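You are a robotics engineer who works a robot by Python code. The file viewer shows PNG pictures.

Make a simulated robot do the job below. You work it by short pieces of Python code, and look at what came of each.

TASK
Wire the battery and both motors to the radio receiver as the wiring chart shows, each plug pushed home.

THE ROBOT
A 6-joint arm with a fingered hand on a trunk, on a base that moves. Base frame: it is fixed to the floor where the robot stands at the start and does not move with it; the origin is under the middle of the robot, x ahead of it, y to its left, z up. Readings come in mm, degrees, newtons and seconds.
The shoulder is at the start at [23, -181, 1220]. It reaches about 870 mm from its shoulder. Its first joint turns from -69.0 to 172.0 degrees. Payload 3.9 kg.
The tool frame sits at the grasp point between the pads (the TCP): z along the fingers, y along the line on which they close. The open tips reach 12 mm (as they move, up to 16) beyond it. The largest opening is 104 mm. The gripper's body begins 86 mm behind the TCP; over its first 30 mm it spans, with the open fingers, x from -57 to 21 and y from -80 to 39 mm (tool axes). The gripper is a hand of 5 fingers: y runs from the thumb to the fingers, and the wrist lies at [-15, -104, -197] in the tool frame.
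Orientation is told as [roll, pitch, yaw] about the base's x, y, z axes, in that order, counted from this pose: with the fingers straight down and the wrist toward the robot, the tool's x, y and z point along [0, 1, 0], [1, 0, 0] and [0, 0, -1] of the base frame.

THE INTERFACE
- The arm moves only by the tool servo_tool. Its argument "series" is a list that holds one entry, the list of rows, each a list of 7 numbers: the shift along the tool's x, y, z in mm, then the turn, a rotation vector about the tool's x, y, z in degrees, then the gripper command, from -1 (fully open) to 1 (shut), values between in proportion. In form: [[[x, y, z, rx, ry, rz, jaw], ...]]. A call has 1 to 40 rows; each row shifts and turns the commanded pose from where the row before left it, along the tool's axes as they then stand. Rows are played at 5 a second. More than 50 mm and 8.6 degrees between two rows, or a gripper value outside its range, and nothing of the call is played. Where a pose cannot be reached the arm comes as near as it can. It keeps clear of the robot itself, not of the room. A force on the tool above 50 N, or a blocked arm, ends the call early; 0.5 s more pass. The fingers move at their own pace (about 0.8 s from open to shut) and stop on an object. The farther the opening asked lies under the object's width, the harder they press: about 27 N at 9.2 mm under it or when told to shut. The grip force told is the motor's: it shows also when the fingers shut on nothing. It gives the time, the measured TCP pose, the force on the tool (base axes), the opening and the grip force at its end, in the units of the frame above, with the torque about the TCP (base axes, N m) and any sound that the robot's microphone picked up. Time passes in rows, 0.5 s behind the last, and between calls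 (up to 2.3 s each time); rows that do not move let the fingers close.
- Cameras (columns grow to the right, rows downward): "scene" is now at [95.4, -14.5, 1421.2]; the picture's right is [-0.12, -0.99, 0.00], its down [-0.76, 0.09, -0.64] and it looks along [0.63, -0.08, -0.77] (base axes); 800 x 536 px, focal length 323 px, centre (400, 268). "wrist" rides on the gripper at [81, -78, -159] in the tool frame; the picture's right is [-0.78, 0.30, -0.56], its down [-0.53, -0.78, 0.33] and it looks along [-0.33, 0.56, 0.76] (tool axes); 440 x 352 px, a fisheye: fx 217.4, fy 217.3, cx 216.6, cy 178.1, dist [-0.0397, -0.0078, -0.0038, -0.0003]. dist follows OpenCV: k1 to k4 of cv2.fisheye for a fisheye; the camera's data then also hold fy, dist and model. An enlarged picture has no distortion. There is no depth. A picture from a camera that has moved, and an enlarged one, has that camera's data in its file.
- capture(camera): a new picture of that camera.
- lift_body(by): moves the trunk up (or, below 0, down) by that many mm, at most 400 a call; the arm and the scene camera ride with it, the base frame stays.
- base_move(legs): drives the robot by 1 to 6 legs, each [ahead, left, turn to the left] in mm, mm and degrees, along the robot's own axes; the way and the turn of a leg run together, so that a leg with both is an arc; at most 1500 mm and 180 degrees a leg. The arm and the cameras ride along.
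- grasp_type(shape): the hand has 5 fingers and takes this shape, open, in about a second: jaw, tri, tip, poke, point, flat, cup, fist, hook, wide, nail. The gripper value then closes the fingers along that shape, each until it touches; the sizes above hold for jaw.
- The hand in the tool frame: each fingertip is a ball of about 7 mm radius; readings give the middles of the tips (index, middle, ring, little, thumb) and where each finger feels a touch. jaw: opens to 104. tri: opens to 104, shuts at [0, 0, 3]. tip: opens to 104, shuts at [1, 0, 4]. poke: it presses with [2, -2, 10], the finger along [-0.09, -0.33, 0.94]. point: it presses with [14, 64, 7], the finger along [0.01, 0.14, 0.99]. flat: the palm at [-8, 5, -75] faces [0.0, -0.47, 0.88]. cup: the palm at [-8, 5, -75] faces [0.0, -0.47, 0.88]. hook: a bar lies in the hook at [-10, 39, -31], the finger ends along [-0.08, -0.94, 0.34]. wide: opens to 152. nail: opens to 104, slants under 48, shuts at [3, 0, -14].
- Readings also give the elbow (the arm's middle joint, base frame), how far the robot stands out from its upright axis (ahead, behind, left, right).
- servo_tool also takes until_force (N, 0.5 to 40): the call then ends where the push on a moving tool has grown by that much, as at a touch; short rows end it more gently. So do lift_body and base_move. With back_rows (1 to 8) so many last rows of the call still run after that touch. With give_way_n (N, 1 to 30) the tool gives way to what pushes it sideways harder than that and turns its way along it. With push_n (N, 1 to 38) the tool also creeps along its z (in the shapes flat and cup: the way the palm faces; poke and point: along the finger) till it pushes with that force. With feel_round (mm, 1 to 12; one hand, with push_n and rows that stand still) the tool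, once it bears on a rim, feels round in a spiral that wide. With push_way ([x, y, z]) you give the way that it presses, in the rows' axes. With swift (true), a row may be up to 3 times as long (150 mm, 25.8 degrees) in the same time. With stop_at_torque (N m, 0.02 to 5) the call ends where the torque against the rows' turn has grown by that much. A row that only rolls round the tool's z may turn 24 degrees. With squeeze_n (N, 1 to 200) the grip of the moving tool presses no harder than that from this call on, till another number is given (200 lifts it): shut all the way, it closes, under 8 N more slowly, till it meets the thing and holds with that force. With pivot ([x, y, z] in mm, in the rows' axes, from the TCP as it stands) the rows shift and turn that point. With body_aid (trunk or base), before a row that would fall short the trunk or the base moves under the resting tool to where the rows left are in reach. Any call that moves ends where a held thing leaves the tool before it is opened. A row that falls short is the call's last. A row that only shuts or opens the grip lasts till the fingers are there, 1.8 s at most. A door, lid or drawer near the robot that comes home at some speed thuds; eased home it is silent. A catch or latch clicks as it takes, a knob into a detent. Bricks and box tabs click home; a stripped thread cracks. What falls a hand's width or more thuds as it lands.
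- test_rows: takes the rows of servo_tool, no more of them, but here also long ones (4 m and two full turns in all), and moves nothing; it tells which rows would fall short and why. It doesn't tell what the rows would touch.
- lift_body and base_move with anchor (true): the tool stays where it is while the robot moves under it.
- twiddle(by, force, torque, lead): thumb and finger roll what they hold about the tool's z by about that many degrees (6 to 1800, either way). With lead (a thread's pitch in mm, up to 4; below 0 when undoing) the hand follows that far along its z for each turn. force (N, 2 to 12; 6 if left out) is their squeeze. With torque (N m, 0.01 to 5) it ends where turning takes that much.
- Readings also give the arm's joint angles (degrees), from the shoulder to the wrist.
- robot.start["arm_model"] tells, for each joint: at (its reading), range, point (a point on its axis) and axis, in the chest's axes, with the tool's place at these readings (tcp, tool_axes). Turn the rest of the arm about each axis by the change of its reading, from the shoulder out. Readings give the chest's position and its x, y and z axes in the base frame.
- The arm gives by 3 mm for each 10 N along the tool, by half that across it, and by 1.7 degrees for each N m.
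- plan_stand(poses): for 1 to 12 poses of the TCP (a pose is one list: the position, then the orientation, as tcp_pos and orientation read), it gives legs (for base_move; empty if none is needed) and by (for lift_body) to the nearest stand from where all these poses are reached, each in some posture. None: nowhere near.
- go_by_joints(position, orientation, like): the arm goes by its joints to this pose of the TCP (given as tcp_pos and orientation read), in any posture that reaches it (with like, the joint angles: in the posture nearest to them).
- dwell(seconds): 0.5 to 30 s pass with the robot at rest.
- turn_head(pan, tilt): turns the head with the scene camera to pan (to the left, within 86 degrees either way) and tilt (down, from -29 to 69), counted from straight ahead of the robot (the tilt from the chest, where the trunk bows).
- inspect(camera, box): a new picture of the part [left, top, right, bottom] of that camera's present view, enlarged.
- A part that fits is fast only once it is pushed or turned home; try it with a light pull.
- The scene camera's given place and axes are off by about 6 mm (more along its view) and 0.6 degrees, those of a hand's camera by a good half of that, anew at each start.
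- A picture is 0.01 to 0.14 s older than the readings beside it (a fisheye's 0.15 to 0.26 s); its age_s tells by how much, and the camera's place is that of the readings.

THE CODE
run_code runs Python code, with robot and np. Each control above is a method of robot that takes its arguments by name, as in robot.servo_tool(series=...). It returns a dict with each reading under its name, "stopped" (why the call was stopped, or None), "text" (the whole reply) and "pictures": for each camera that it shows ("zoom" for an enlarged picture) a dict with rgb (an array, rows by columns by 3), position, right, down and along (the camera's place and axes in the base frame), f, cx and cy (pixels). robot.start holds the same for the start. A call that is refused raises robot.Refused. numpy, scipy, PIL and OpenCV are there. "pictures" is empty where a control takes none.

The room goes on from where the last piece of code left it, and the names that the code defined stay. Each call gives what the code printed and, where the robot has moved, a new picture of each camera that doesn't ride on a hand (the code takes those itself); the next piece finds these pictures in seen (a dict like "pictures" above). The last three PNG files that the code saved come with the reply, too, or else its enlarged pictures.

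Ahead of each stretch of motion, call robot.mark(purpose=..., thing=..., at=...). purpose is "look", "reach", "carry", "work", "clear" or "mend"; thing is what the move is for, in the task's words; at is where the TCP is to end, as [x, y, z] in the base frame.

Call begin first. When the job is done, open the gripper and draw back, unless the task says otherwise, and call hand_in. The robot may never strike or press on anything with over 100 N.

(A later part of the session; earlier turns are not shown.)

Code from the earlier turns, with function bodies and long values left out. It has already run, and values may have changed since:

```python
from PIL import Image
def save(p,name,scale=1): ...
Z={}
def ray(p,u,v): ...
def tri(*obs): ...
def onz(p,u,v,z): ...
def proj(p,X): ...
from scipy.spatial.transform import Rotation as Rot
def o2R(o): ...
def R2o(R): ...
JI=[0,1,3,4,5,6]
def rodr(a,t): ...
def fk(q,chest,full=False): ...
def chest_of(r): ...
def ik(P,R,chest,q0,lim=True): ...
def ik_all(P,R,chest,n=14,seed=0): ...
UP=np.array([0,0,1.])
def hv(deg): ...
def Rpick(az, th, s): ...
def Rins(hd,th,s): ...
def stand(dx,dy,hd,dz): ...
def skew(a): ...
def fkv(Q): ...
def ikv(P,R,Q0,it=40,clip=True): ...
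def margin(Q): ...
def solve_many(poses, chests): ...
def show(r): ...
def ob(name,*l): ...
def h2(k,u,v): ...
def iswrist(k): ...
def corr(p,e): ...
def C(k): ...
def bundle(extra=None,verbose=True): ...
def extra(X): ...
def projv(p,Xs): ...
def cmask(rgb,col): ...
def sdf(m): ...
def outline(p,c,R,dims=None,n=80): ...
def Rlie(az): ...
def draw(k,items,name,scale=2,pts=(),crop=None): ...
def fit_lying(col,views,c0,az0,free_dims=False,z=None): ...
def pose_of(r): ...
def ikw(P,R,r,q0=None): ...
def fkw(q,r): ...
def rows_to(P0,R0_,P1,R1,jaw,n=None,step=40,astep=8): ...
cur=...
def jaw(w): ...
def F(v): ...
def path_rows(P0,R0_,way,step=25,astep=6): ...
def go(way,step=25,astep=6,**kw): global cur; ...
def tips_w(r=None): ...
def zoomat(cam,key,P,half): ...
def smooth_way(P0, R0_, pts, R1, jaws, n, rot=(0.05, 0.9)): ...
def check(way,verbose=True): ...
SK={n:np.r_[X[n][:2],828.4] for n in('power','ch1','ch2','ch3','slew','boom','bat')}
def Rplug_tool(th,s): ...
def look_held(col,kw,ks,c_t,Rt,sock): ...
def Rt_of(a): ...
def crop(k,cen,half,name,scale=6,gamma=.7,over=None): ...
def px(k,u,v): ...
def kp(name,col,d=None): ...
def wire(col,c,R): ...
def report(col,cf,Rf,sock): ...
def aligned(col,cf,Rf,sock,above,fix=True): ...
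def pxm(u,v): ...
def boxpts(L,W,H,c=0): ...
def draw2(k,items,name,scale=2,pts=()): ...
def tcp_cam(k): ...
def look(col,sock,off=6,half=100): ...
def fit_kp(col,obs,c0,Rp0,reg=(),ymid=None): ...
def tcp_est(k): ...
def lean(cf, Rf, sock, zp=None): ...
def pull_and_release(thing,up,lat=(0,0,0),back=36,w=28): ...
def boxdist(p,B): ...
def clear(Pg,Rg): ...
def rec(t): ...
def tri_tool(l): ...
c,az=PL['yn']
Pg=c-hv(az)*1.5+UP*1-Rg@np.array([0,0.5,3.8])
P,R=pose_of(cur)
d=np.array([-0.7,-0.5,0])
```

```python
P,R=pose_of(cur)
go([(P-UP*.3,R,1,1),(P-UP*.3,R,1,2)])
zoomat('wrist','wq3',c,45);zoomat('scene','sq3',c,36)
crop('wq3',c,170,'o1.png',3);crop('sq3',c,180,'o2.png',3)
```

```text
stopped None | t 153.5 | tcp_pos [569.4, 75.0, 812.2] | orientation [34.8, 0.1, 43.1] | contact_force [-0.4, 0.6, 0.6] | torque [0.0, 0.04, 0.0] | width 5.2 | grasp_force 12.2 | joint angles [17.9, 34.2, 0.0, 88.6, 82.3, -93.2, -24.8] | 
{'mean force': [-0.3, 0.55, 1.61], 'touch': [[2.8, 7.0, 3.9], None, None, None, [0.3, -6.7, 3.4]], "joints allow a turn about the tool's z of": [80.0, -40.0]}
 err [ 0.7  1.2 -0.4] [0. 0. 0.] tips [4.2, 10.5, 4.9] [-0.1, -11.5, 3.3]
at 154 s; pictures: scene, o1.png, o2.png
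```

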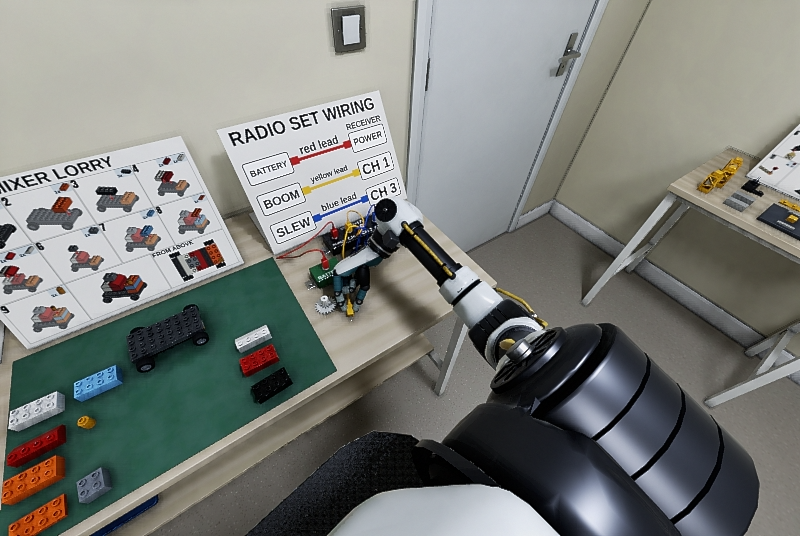

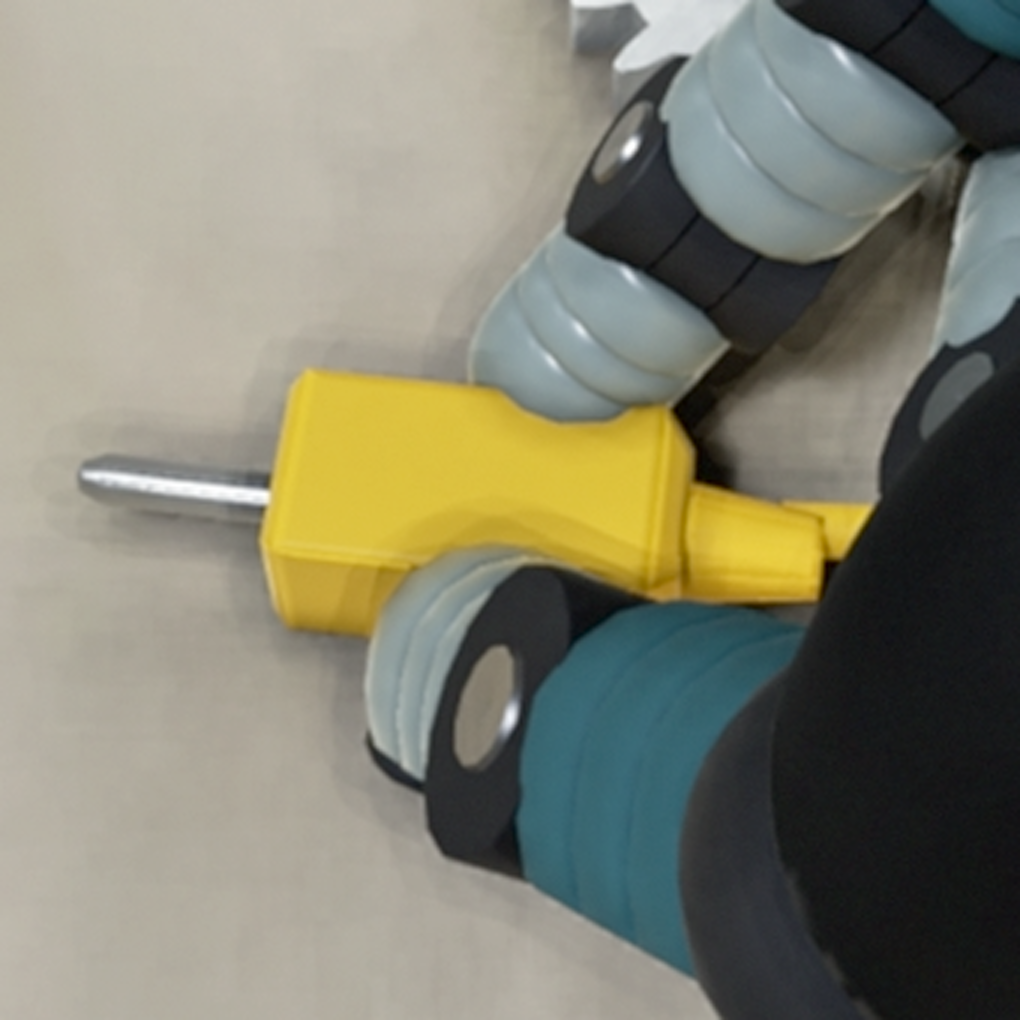

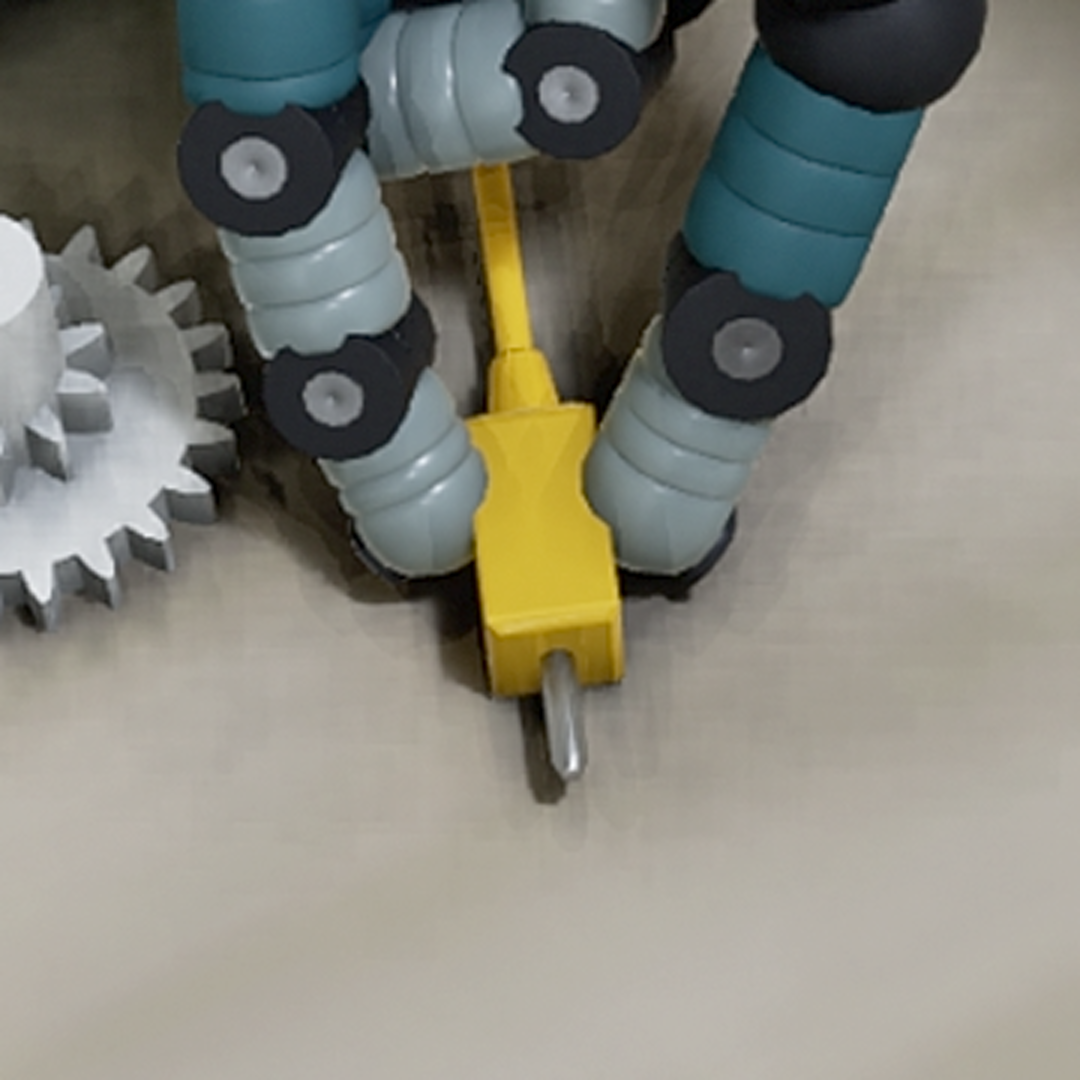

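```python
P,R=pose_of(cur)
a_t=Rplug_tool(55,1);Rt=Rt_of(a_t);c_t=np.array([-.5,.5,7])
obs=[('f+-',px('wq3',309,374)),('f--',px('wq3',269,545)),('f-+',px('wq3',286,621)),('r+-',px('wq3',666,409)),('r--',px('wq3',650,588)),('ball',px('wq3',101,479)),
('f+-',px('sq3',488,626)),('f--',px('sq3',614,607)),('f-+',px('sq3',618,678)),('f++',px('sq3',498,691)),('r+-',px('sq3',472,421)),('r--',px('sq3',590,407)),('ball',px('sq3',569,769))]
cf,Rf=fit_kp('y',obs,P+R@c_t,R@Rt,(),ymid=0);report('y',cf,Rf,'boom')
crop('wq3',c,170,'o1.png',3,over=wire('y',cf,Rf));crop('sq3',c,180,'o2.png',3,over=wire('y',cf,Rf))
zoomat('scene','sq4',np.array([670,-60,820.]),70);Image.fromarray(Z['sq4']['rgb'].astype(np.uint8)).resize((1200,804),Image.BICUBIC).save('o3.png')
```

```text
fit [567.27  77.46 802.88   1.36   1.15  12.32  -2.19   3.9   -1.48   0.1   -0.1    0.08  -0.3 ] rms 1.34 worst 3.4 11 sd [1.37 0.92 2.32 1.09 1.03 0.55]
tip [544.89  92.89 803.62] to socket [ 107.09 -269.65   24.78] axis [-0.82  0.57  0.03] tilt 91.6 in tool [-2.65  0.15  9.5 ] [ 0.82 -0.21  0.54]
at 154 s; pictures: o1.png, o2.png, o3.png
```

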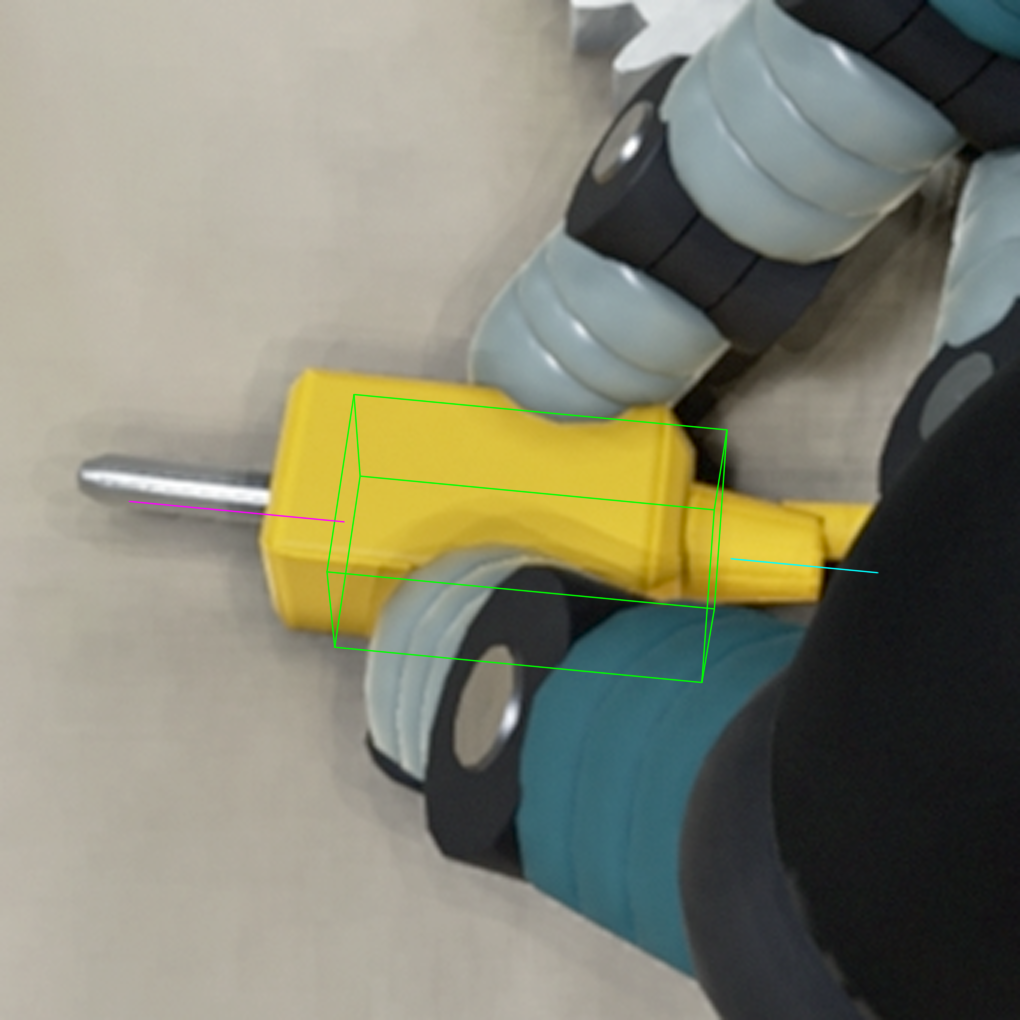

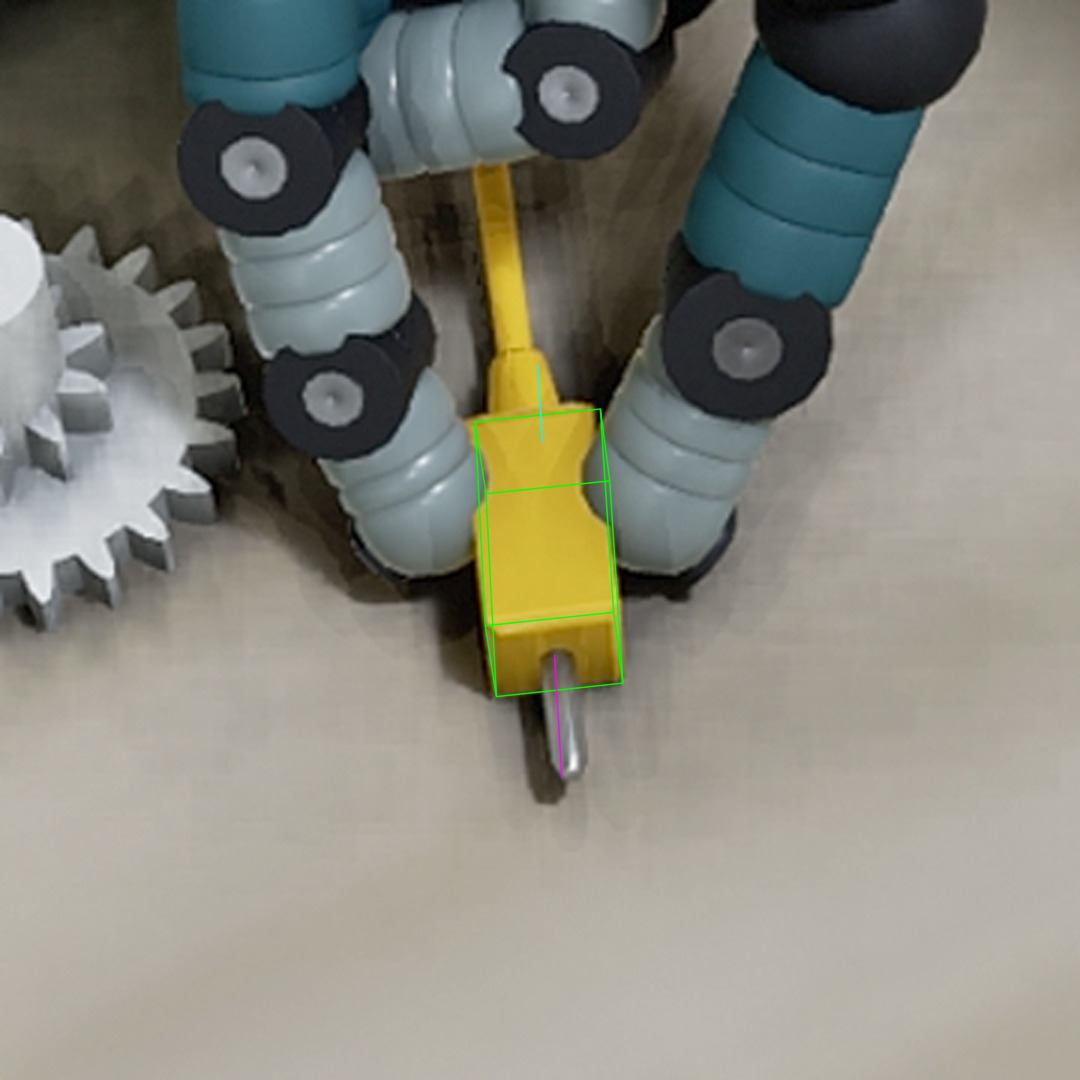

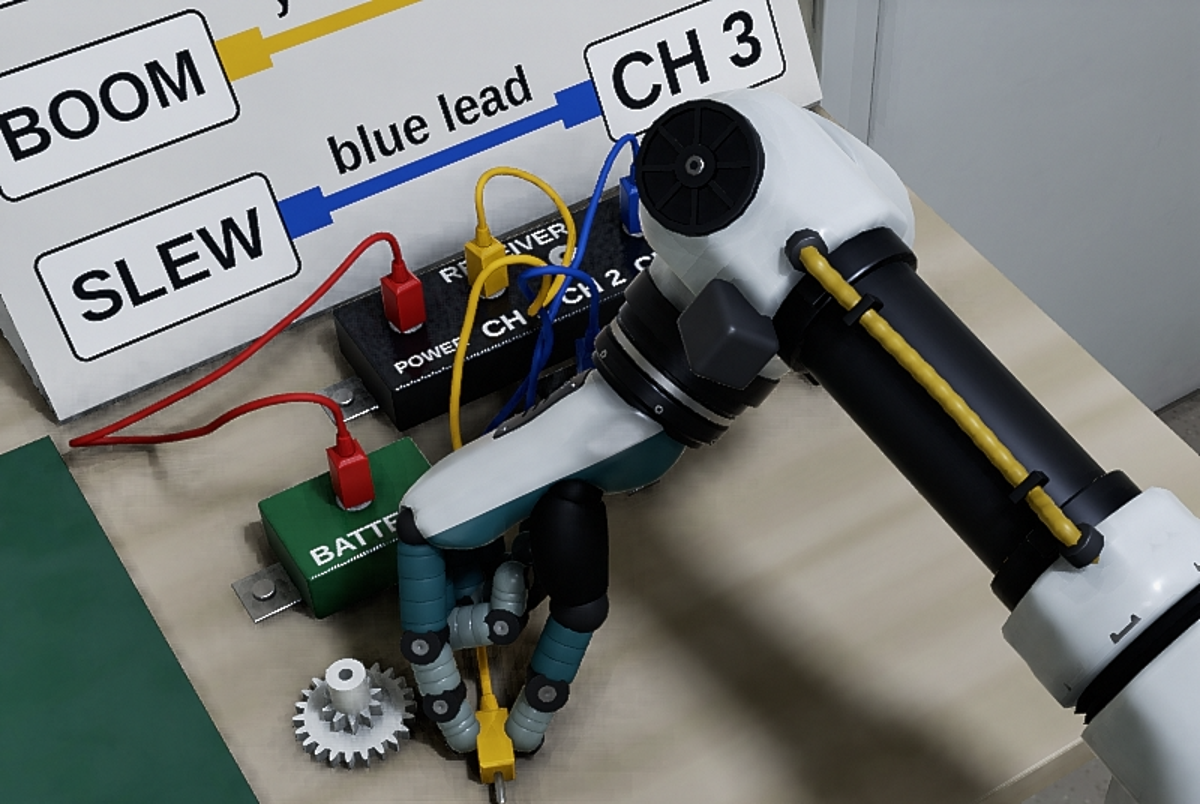

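```python
a_t=np.array([.81,-.235,.54]);a_t/=np.linalg.norm(a_t)
yv=np.array([0,1.,0])-a_t*a_t[1];yv/=np.linalg.norm(yv);Rt=np.c_[a_t,yv,np.cross(a_t,yv)]
c_t=np.array([.5,.5,7.5])
def Rv(hd):
    R0=Rins(hd,55,1);a=R0@a_t;ax=np.cross(a,-UP)
    return Rot.from_rotvec(ax/np.linalg.norm(ax)*np.arcsin(np.linalg.norm(ax))).as_matrix()@R0
P,R=pose_of(cur)
for hd in (-30,-20,-10,0,10,20,30):
    Ri=Rv(hd);Phov=SK['boom']+UP*12-Ri@(c_t+a_t*27.2)
    way=smooth_way(P,R,[P+[0,-6,45],(622,-40,935),Phov+[-15,25,55],Phov+[-3,3,30],Phov],Ri,1,26,rot=(0.12,0.85))
    q=np.array(cur['joint angles'])[JI]
    for w in way: q,e=ikw(np.array(w[0]),w[1],cur,q)
    print(hd,Phov.round(0),q.round(0),round(float(e),2),'margin',margin(q[None]).round(0),'wrist',(Phov+Ri@[-15,-104,-197]).round(0),'cam',(Phov+Ri@[81,-78,-159]).round(0),'z',Ri[:,2].round(2),'y',Ri[:,1].round(2))
print(C('sq4')['position'])
```

```text
-30 [ 646. -175.  872.] [  -9.   70.   85.  148.  -21. -141.] 0.0 margin [16.] wrist [ 447. -210.  966.] cam [ 452. -157.  874.] z [ 0.8 -0.3 -0.5] y [0.5 0.8 0.2]
-20 [ 646. -176.  872.] [  -1.   66.   76.  143.  -39. -142.] 0.0 margin [21.] wrist [ 455. -245.  966.] cam [ 452. -192.  874.] z [ 0.8 -0.2 -0.5] y [0.3 0.9 0.2]
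-10 [ 646. -177.  872.] [  10.   61.   64.  134.  -59. -144.] 0.0 margin [28.] wrist [ 470. -278.  966.] cam [ 457. -226.  874.] z [ 0.8 -0.  -0.5] y [0.2 1.  0.2]
0 [ 646. -178.  872.] [  26.   56.   48.  123.  -80. -148.] 0.0 margin [24.] wrist [ 491. -308.  966.] cam [ 469. -260.  874.] z [ 0.8  0.1 -0.5] y [-0.   1.   0.2]
10 [ 646. -179.  872.] [  40.   51.   34.  112.  -98. -153.] 30.23 margin [17.] wrist [ 516. -334.  966.] cam [ 486. -290.  874.] z [ 0.8  0.3 -0.5] y [-0.2  1.   0.2]
20 [ 647. -180.  872.] [  55.   47.   17.   97. -115. -160.] 85.92 margin [0.] wrist [ 546. -356.  966.] cam [ 508. -317.  874.] z [ 0.7  0.4 -0.5] y [-0.3  0.9  0.2]
30 [ 648. -181.  872.] [  58.   44.   17.   93. -115. -162.] 94.08 margin [0.] wrist [ 578. -371.  966.] cam [ 535. -340.  874.] z [ 0.7  0.5 -0.5] y [-0.5  0.8  0.2]
[ 217.3  281.9 1415.9]
at 154 s; pictures: none, as the robot has not moved
```

```python
fing=np.array([[4,10.5,5],[4,20,-12],[4,30,-38],[3,28,-82],[-5,-20,-130],[-15,-104,-197.]]);rad=[7.5,9,11,14,30]
def segd(o,u,a,b):
    t=np.linspace(0,1,30)[:,None];p=a+(b-a)*t;v=p-o;s=np.clip(v@u,0,None)
    return np.linalg.norm(v-s[:,None]*u,axis=1).min()
cam=C('sq4')['position']
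for hd in (-30,-20,-10,0,5):
    Ri=Rv(hd);out=[]
    for above in (12,3):
        Ph=SK['boom']+UP*above-Ri@(c_t+a_t*27.2)
        for Q in (SK['boom']+UP*above,SK['boom']):
            u=(cam-Q)/np.linalg.norm(cam-Q)
            out.append(min(segd(Q,u,Ph+Ri@fing[i],Ph+Ri@fing[i+1])-rad[i] for i in range(5)))
    print(hd,np.round(out,1))
Z['full']=robot.capture(camera='scene')['pictures']['scene']
print([onz('full',u,v,800) for u,v in [(337,372),(497,283),(440,318),(410,205)]])
Ri=Rv(3);Phov=SK['boom']+UP*12-Ri@(c_t+a_t*27.2)
way=smooth_way(P,R,[P+[0,-6,45],(622,-40,935),Phov+[-15,25,55],Phov+[-3,3,30],Phov],Ri,1,26,rot=(0.12,0.85))
check(way)
```

```text
-30 [-4.1  2.3 -4.7 -3.3]
-20 [-1.   7.  -1.6  0.4]
-10 [ 0.5  8.1 -0.   1.8]
0 [ 3.5 11.8  3.1  5.2]
5 [ 4.1 12.2  3.7  5.8]
Traceback (most recent call last):
  File "code111", line 15, in <module>
    print([onz('full',u,v,800) for u,v in [(337,372),(497,283),(440,318),(410,205)]])
           ~~~^^^^^^^^^^^^^^^^
  File "code4", line 17, in onz
    o,d=ray(p,u,v);return (o+d*(z-o[2])/d[2]).round(1)
        ~~~^^^^^^^
  File "code4", line 2, in ray
    if p.get('model')=='fisheye':
       ^^^^^
AttributeError: 'str' object has no attribute 'get'
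at 154 s; pictures: none, as the robot has not moved
```

```python
print([onz(C('full'),u,v,800) for u,v in [(337,372),(497,283),(440,318),(410,205)]])
Ri=Rv(3);Phov=SK['boom']+UP*12-Ri@(c_t+a_t*27.2)
way=smooth_way(P,R,[P+[0,-6,45],(622,-40,935),Phov+[-15,25,55],Phov+[-3,3,30],Phov],Ri,1,26,rot=(0.12,0.85))
check(way)
for w in way[::2]:
    p,r=w[0],w[1]
    print(p.round(0),'pin',(p+r@(c_t+a_t*27.2)).round(0),'rear',(p+r@(c_t-a_t*22)).round(0),'cam',(p+r@[81,-78,-159]).round(0),'curl',(p+r@[-37,-8,-55]).round(0))
```

```text
[array([473.5, 182. , 800. ]), array([ 394.7, -238.3,  800. ]), array([421.1, -60. , 800. ]), array([ 749.7, -286.8,  800. ])]
[[ 569.   75.  819.   18.   35.   89.   83.  -93.  -25.    0.  978.]
 [ 568.   73.  845.   16.   38.   95.   86.  -91.  -24.    0. 1003.]
 [ 578.   55.  880.   14.   46.  102.   90.  -82.  -32.    0. 1023.]
 [ 603.   12.  914.   15.   55.  101.   97.  -75.  -47.    0. 1033.]
 [ 624.  -49.  937.   16.   62.   93.  107.  -71.  -68.    0. 1025.]
 [ 627. -112.  939.   14.   67.   82.  120.  -69.  -95.    0.  990.]
 [ 632. -157.  925.   18.   65.   67.  125.  -74. -121.    0.  935.]
 [ 643. -176.  901.   26.   58.   51.  124.  -83. -145.    0.  871.]
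 [ 646. -179.  878.   32.   55.   42.  119.  -86. -150.    0.  847.]]
[ 646. -179.  872.   33.   54.   40.  118.  -87. -151.    0.  841.]
max row 23.1 5.1 margin 21.0 max dq 9.0
every row is in reach
[569.  75. 819.] pin [543.  94. 813.] rear [584.  67. 812.] cam [528.   4. 996.] curl [605.  24. 843.]
[567.  74. 835.] pin [542.  93. 830.] rear [583.  66. 829.] cam [ 527.    4. 1012.] curl [604.  24. 859.]
[569.  69. 856.] pin [544.  87. 846.] rear [586.  62. 853.] cam [ 505.    3. 1028.] curl [604.  22. 888.]
[578.  55. 880.] pin [554.  70. 865.] rear [596.  48. 879.] cam [ 490.   -8. 1042.] curl [609.  11. 919.]
[594.  29. 903.] pin [572.  42. 884.] rear [611.  23. 906.] cam [ 484.  -32. 1052.] curl [620. -12. 949.]
[611.  -7. 924.] pin [592.   5. 900.] rear [628. -12. 929.] cam [ 481.  -67. 1055.] curl [632. -44. 975.]
[624. -49. 937.] pin [608. -39. 910.] rear [640. -52. 946.] cam [ 477. -111. 1049.] curl [637. -83. 993.]
[627. -92. 941.] pin [616. -84. 912.] rear [642. -94. 952.] cam [ 467. -158. 1030.] curl [ 633. -123. 1000.]
[ 628. -130.  936.] pin [ 621. -124.  905.] rear [ 641. -131.  950.] cam [ 459. -201. 1001.] curl [ 626. -158.  997.]
[ 632. -157.  925.] pin [ 630. -153.  893.] rear [ 642. -157.  941.] cam [ 458. -235.  965.] curl [ 621. -183.  985.]
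[ 640. -172.  910.] pin [ 643. -170.  878.] rear [ 648. -171.  927.] cam [ 466. -258.  925.] curl [ 621. -196.  969.]
[ 645. -178.  893.] pin [ 651. -176.  861.] rear [ 651. -176.  911.] cam [ 472. -268.  895.] curl [ 621. -201.  951.]
[ 646. -179.  878.] pin [ 652. -177.  846.] rear [ 652. -177.  896.] cam [ 473. -269.  880.] curl [ 622. -202.  936.]
at 154 s; pictures: scene
```

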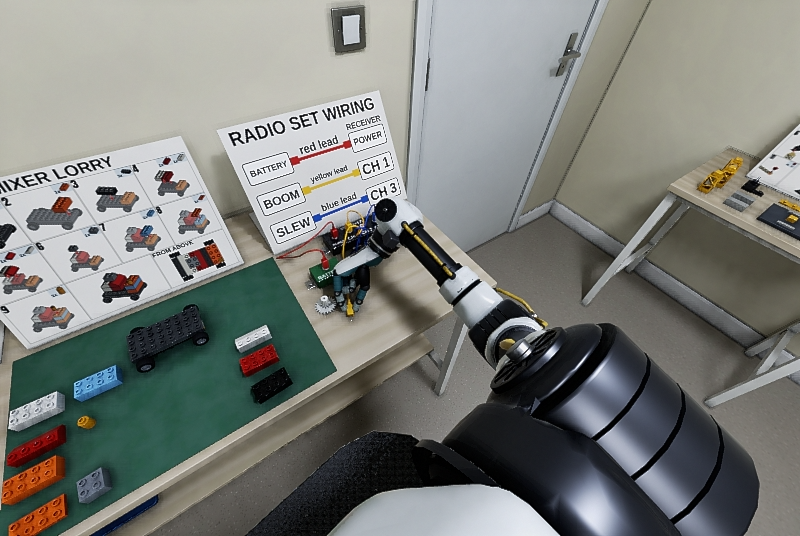

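```python
robot.mark(purpose='carry',thing='yellow lead plug to BOOM',at=F(Phov))
WAY=way
go(WAY[:17])
zoomat('scene','sq5',np.array([670,-90,860.]),70);Image.fromarray(Z['sq5']['rgb'].astype(np.uint8)).resize((1200,804),Image.BICUBIC).save('o2.png')
Z['wq5']=robot.capture(camera='wrist')['pictures']['wrist'];Image.fromarray(Z['wq5']['rgb'].astype(np.uint8)).resize((1100,880),Image.BICUBIC).save('o1.png')
```

```text
stopped None | t 157.6 | tcp_pos [629.5, -130.8, 934.5] | orientation [-30.7, -18.4, 78.2] | contact_force [0.1, -1.0, -0.4] | torque [-0.02, 0.0, -0.01] | width 5.3 | grasp_force 12.6 | joint angles [13.8, 67.8, 0.0, 78.5, 123.2, -68.9, -103.4] | 
{'touch': [[2.6, 7.4, 3.4], None, None, None, [3.3, -6.3, 4.1]], "joints allow a turn about the tool's z of": [30.0, -60.0]}
 err [ 1.6 -1.3 -1.7] [ 0.1  0.2 -0.1] tips [4.2, 10.5, 4.9] [2.9, -12.0, 3.0]
at 158 s; pictures: scene, o2.png, o1.png
```

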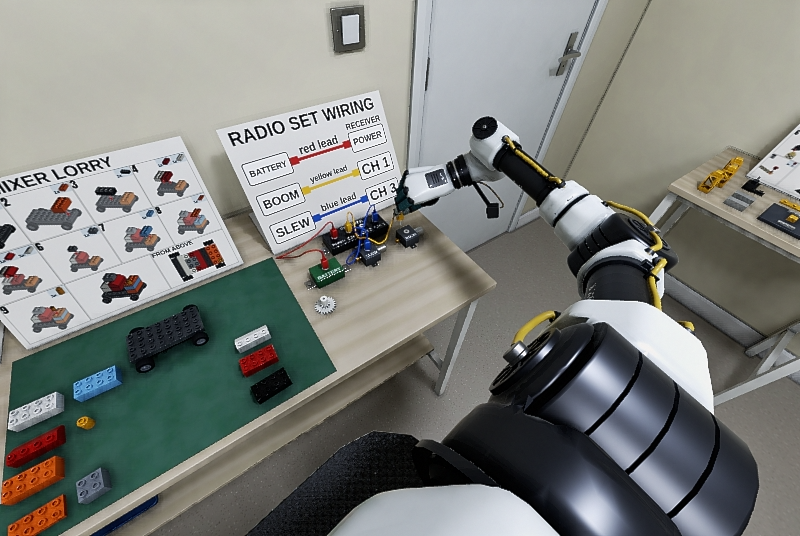

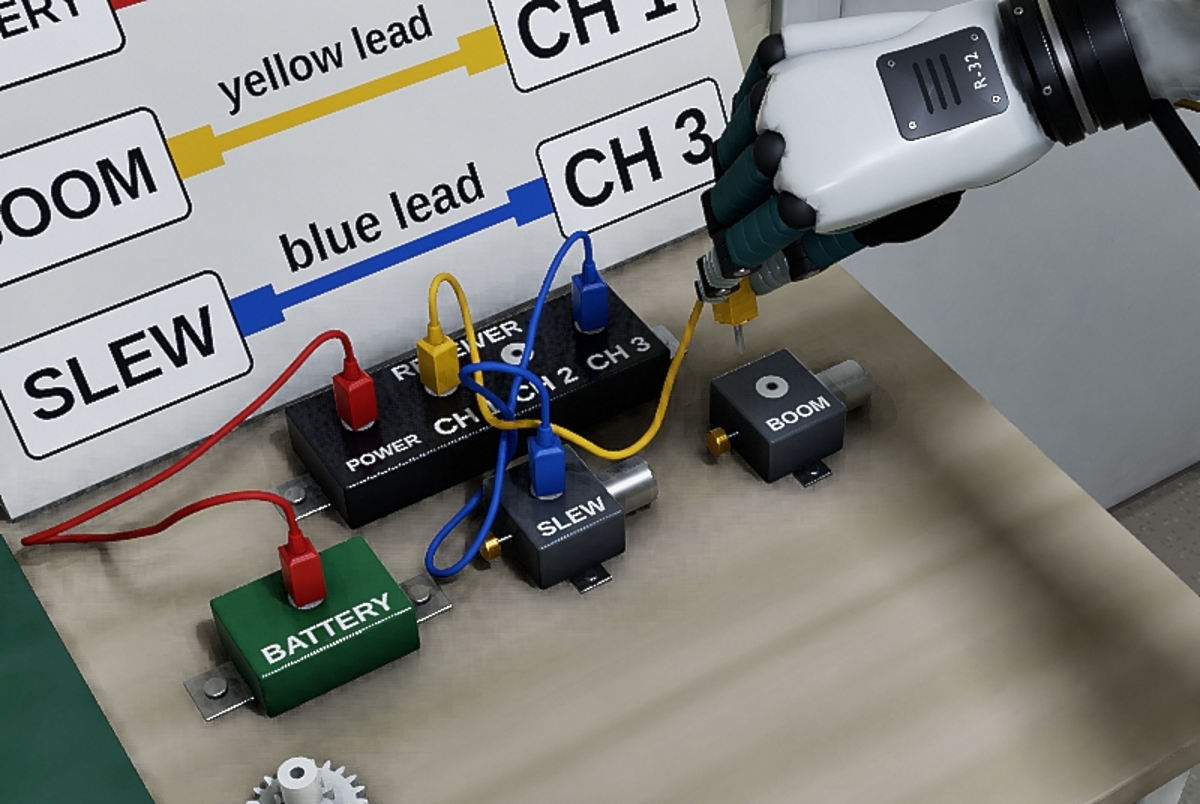

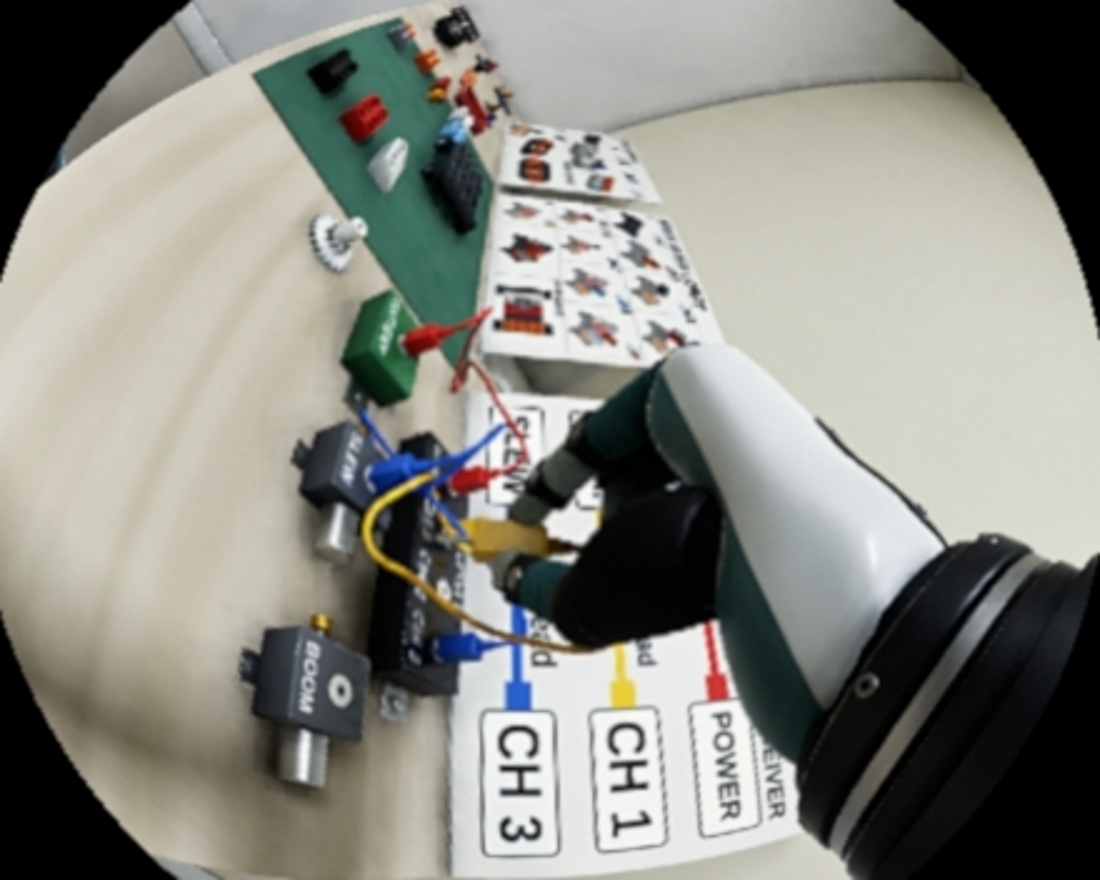

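```python
kw,ks,cw=look('y','boom',off=10)
P,R=pose_of(cur)
crop(kw,cw+UP*0,110,'o1.png',5,over=wire('y',cw,R@Rt))
crop(ks,cw-UP*10,100,'o2.png',5)
crop(kw,cw+UP*0,110,'o3.png',5,gamma=.55)
```

```text
w42 s42 socket at [ 880.4 1262.2]
at 158 s; pictures: o1.png, o2.png, o3.png
```

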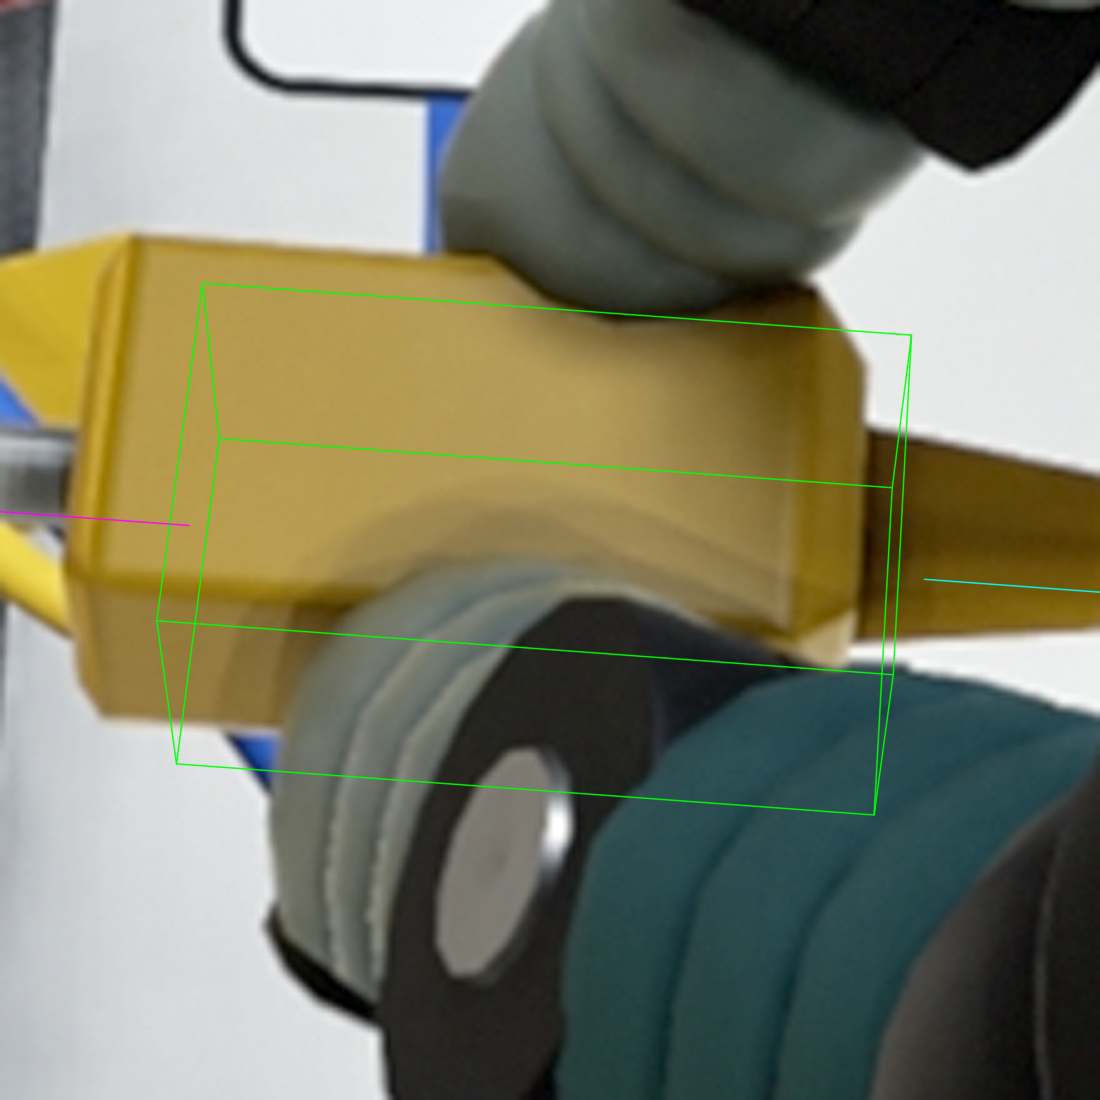

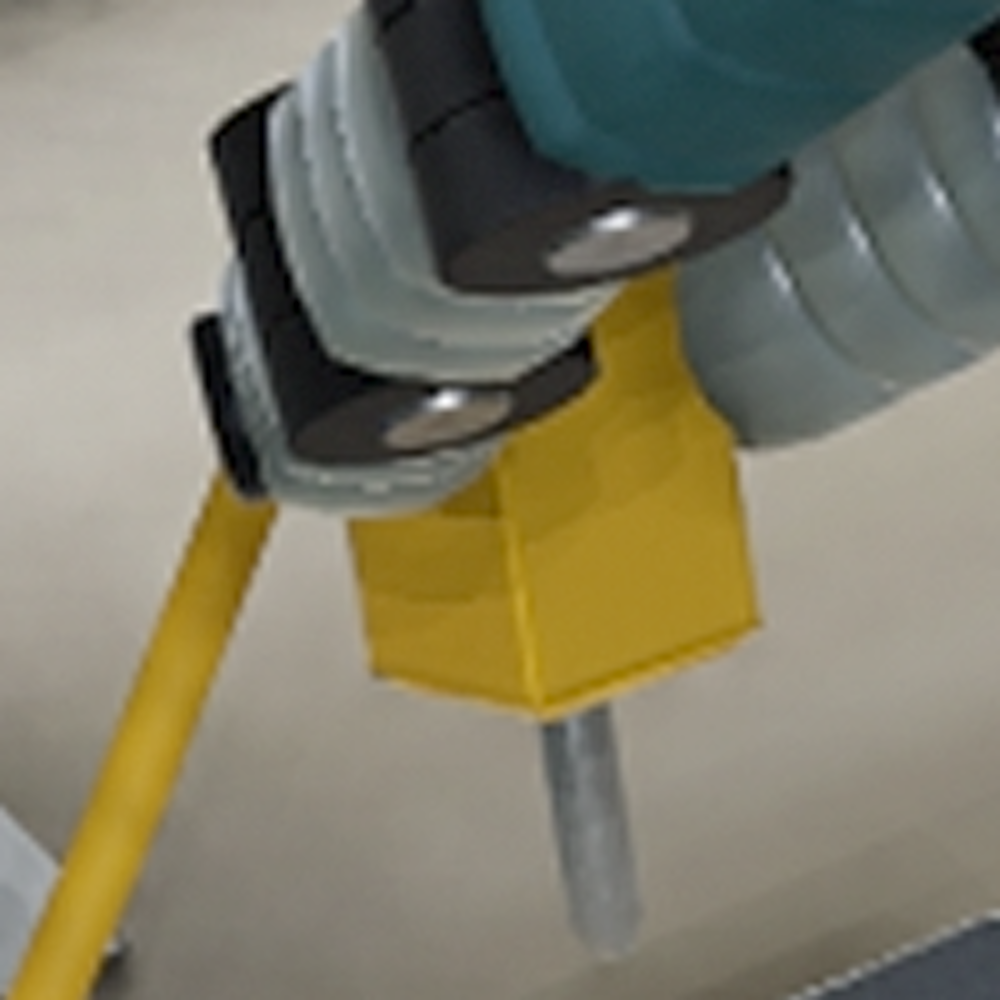

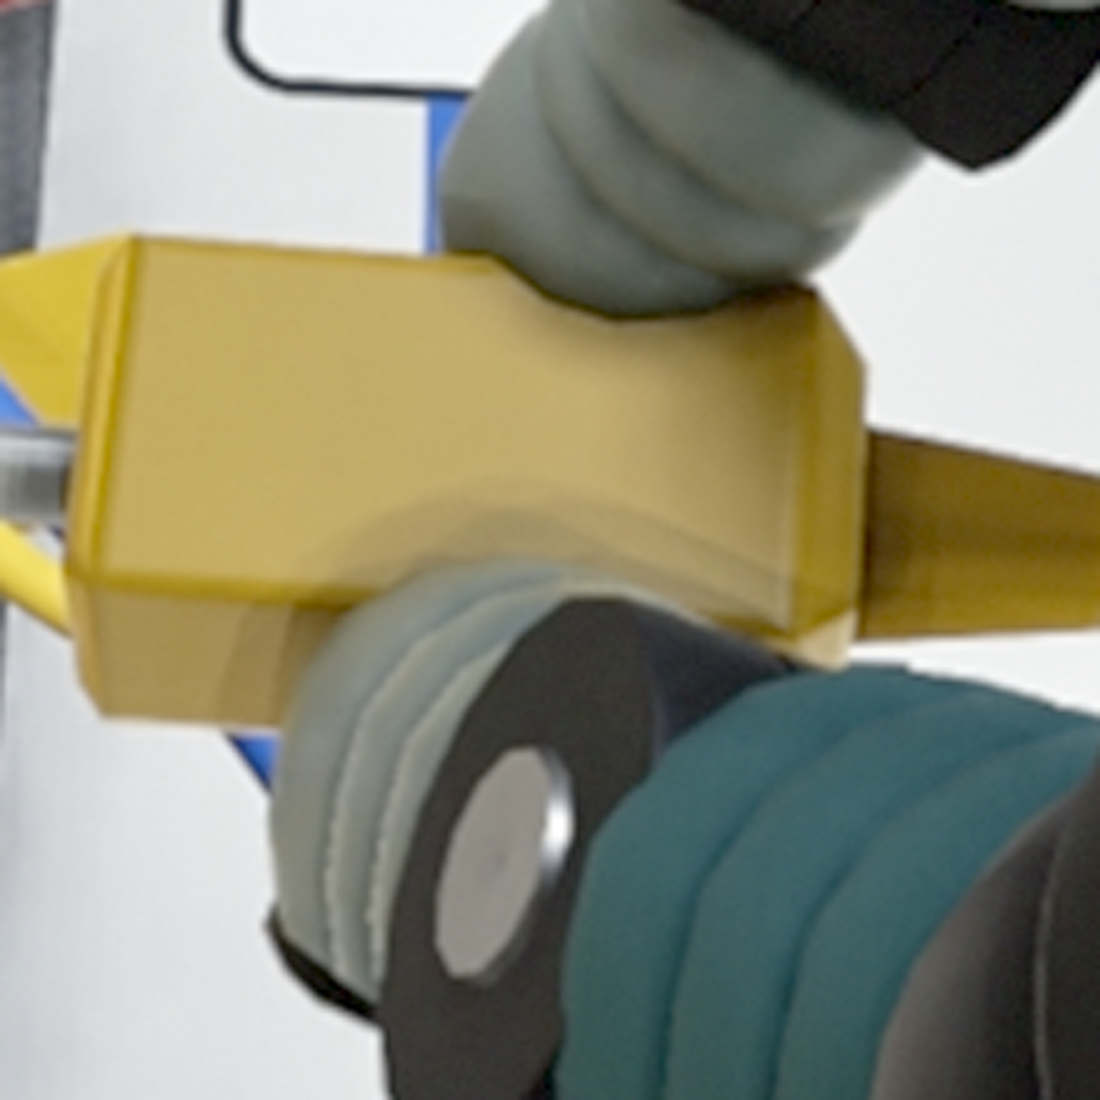

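```python
obs=[('f+-',px(kw,126,239)),('f--',px(kw,80,582)),('f-+',px(kw,103,714)),('r+-',px(kw,812,287)),('r--',px(kw,790,640)),
('f++',px(ks,375,676)),('f+-',px(ks,539,712)),('f--',px(ks,760,624)),('ball',px(ks,606,934))]
cf,Rf=fit_kp('y',obs,cw,R@Rt,(),ymid=0);report('y',cf,Rf,'boom')
crop(kw,cw+UP*0,150,'o1.png',3,over=wire('y',cf,Rf));crop(ks,cw-UP*10,100,'o2.png',5,over=wire('y',cf,Rf))
```

```text
fit [ 632.45 -128.67  925.85    0.67    0.17    2.2     1.17    2.21   -0.74   -0.07   -0.1     0.04   -0.3 ] rms 1.0 worst 2.9 8 sd [1.19 1.02 1.28 0.73 1.04 1.15]
tip [ 621.34 -125.03  901.29] to socket [ 30.64 -51.72 -72.89] axis [-0.41  0.13 -0.9 ] tilt 25.4 in tool [ 2.51 -0.18  9.03] [ 0.81 -0.24  0.53]
at 158 s; pictures: o1.png, o2.png
```

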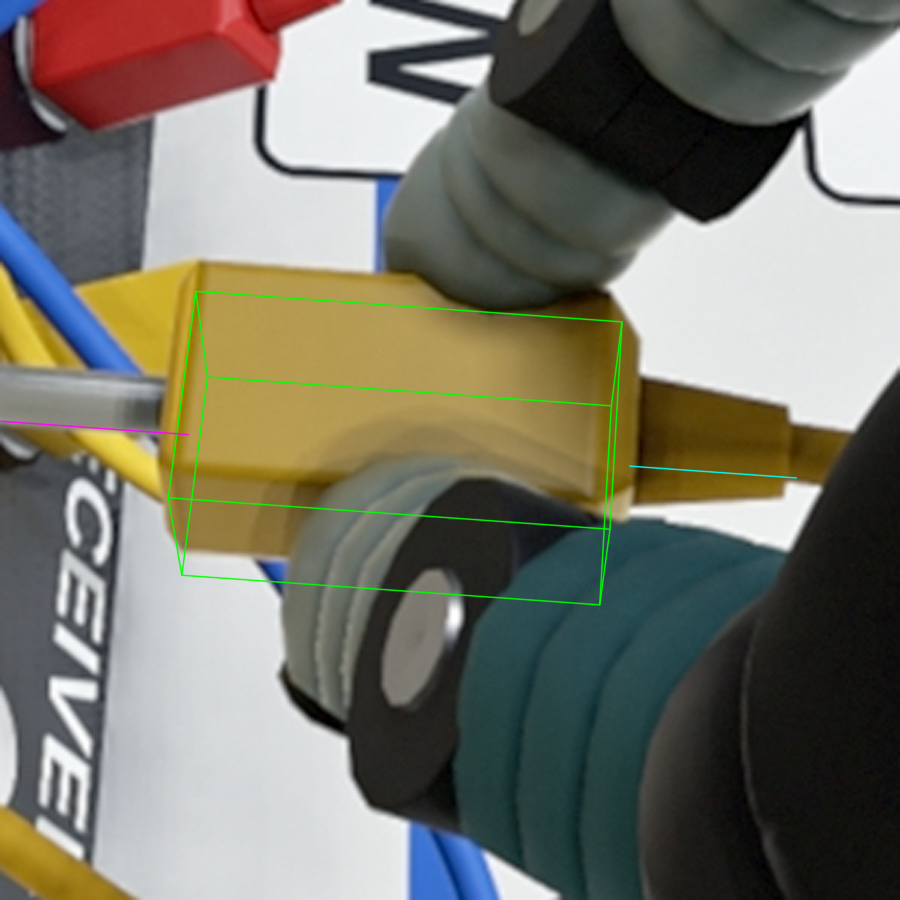

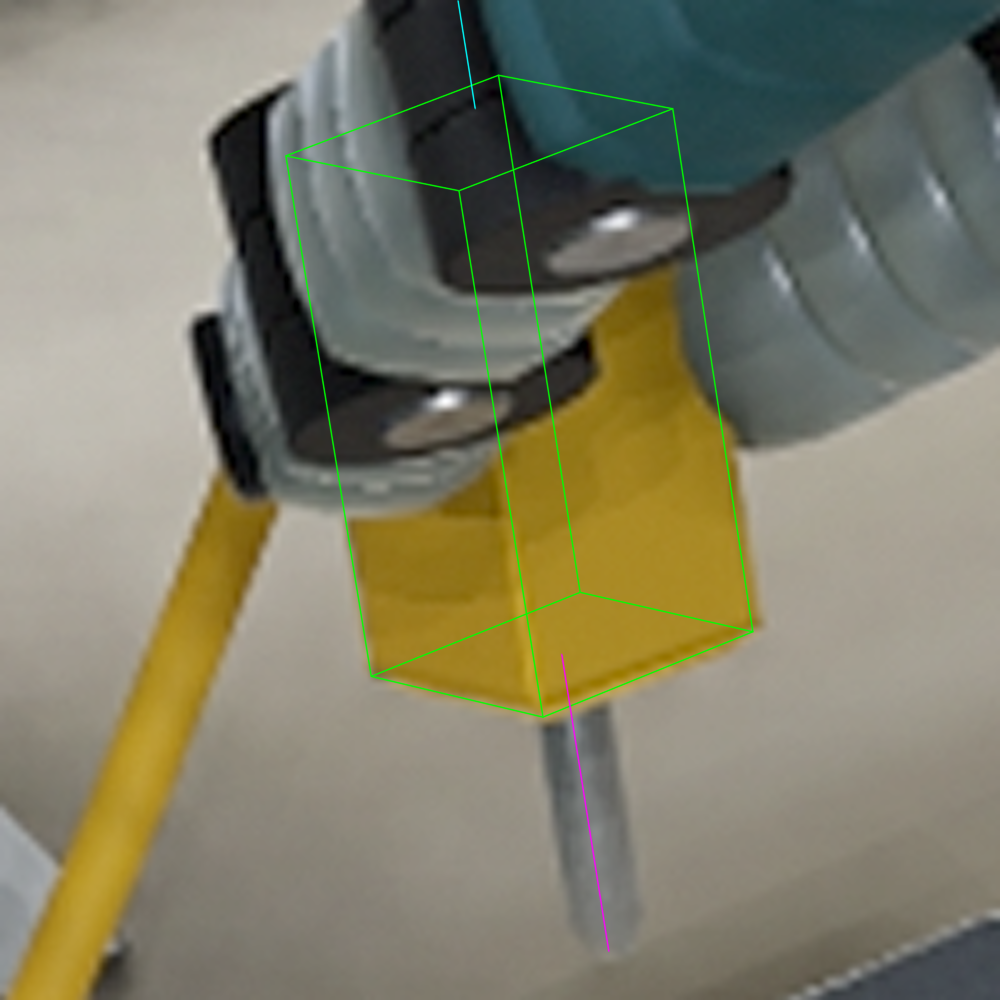

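```python
P,R=pose_of(cur);Rt=R.T@Rf;a_t=Rt[:,0].copy();c_t=np.array([2.2,0.2,8.6])
Ri=Rv(3);Ph2=SK['boom']+UP*9-Ri@(c_t+a_t*27.2)
way=smooth_way(P,R,[Ph2+[-10,17,52],Ph2+[-2,2,26],Ph2],Ri,1,11,rot=(0.0,0.75))
check(way,False)
robot.mark(purpose='carry',thing='yellow lead plug to BOOM',at=F(Ph2))
go(way)
kw,ks,cw=look('y','boom',off=20)
crop(kw,cw-UP*14,170,'o1.png',3)
```

```text
max row 10.6 3.2 margin 21.0 max dq 6.0
every row is in reach
stopped None | t 160.9 | tcp_pos [643.3, -178.4, 874.1] | orientation [-56.9, -13.9, 93.3] | contact_force [-0.3, -0.2, -0.8] | torque [0.02, 0.01, 0.0] | width 5.2 | grasp_force 12.3 | joint angles [29.1, 55.2, 0.0, 44.7, 121.2, -84.9, -149.5] | 
{'touch': [[3.3, 7.2, 3.9], None, None, None, [0.9, -5.9, 2.9]], "joints allow a turn about the tool's z of": [50.0, -50.0]}
 err [-2.8  0.5  3.2] [ 0.  -0.1  0.1] tips [4.2, 10.5, 4.9] [0.4, -10.4, 2.1]
w43 s43 socket at [454.  753.5]
at 161 s; pictures: scene, o2.png, o1.png
```

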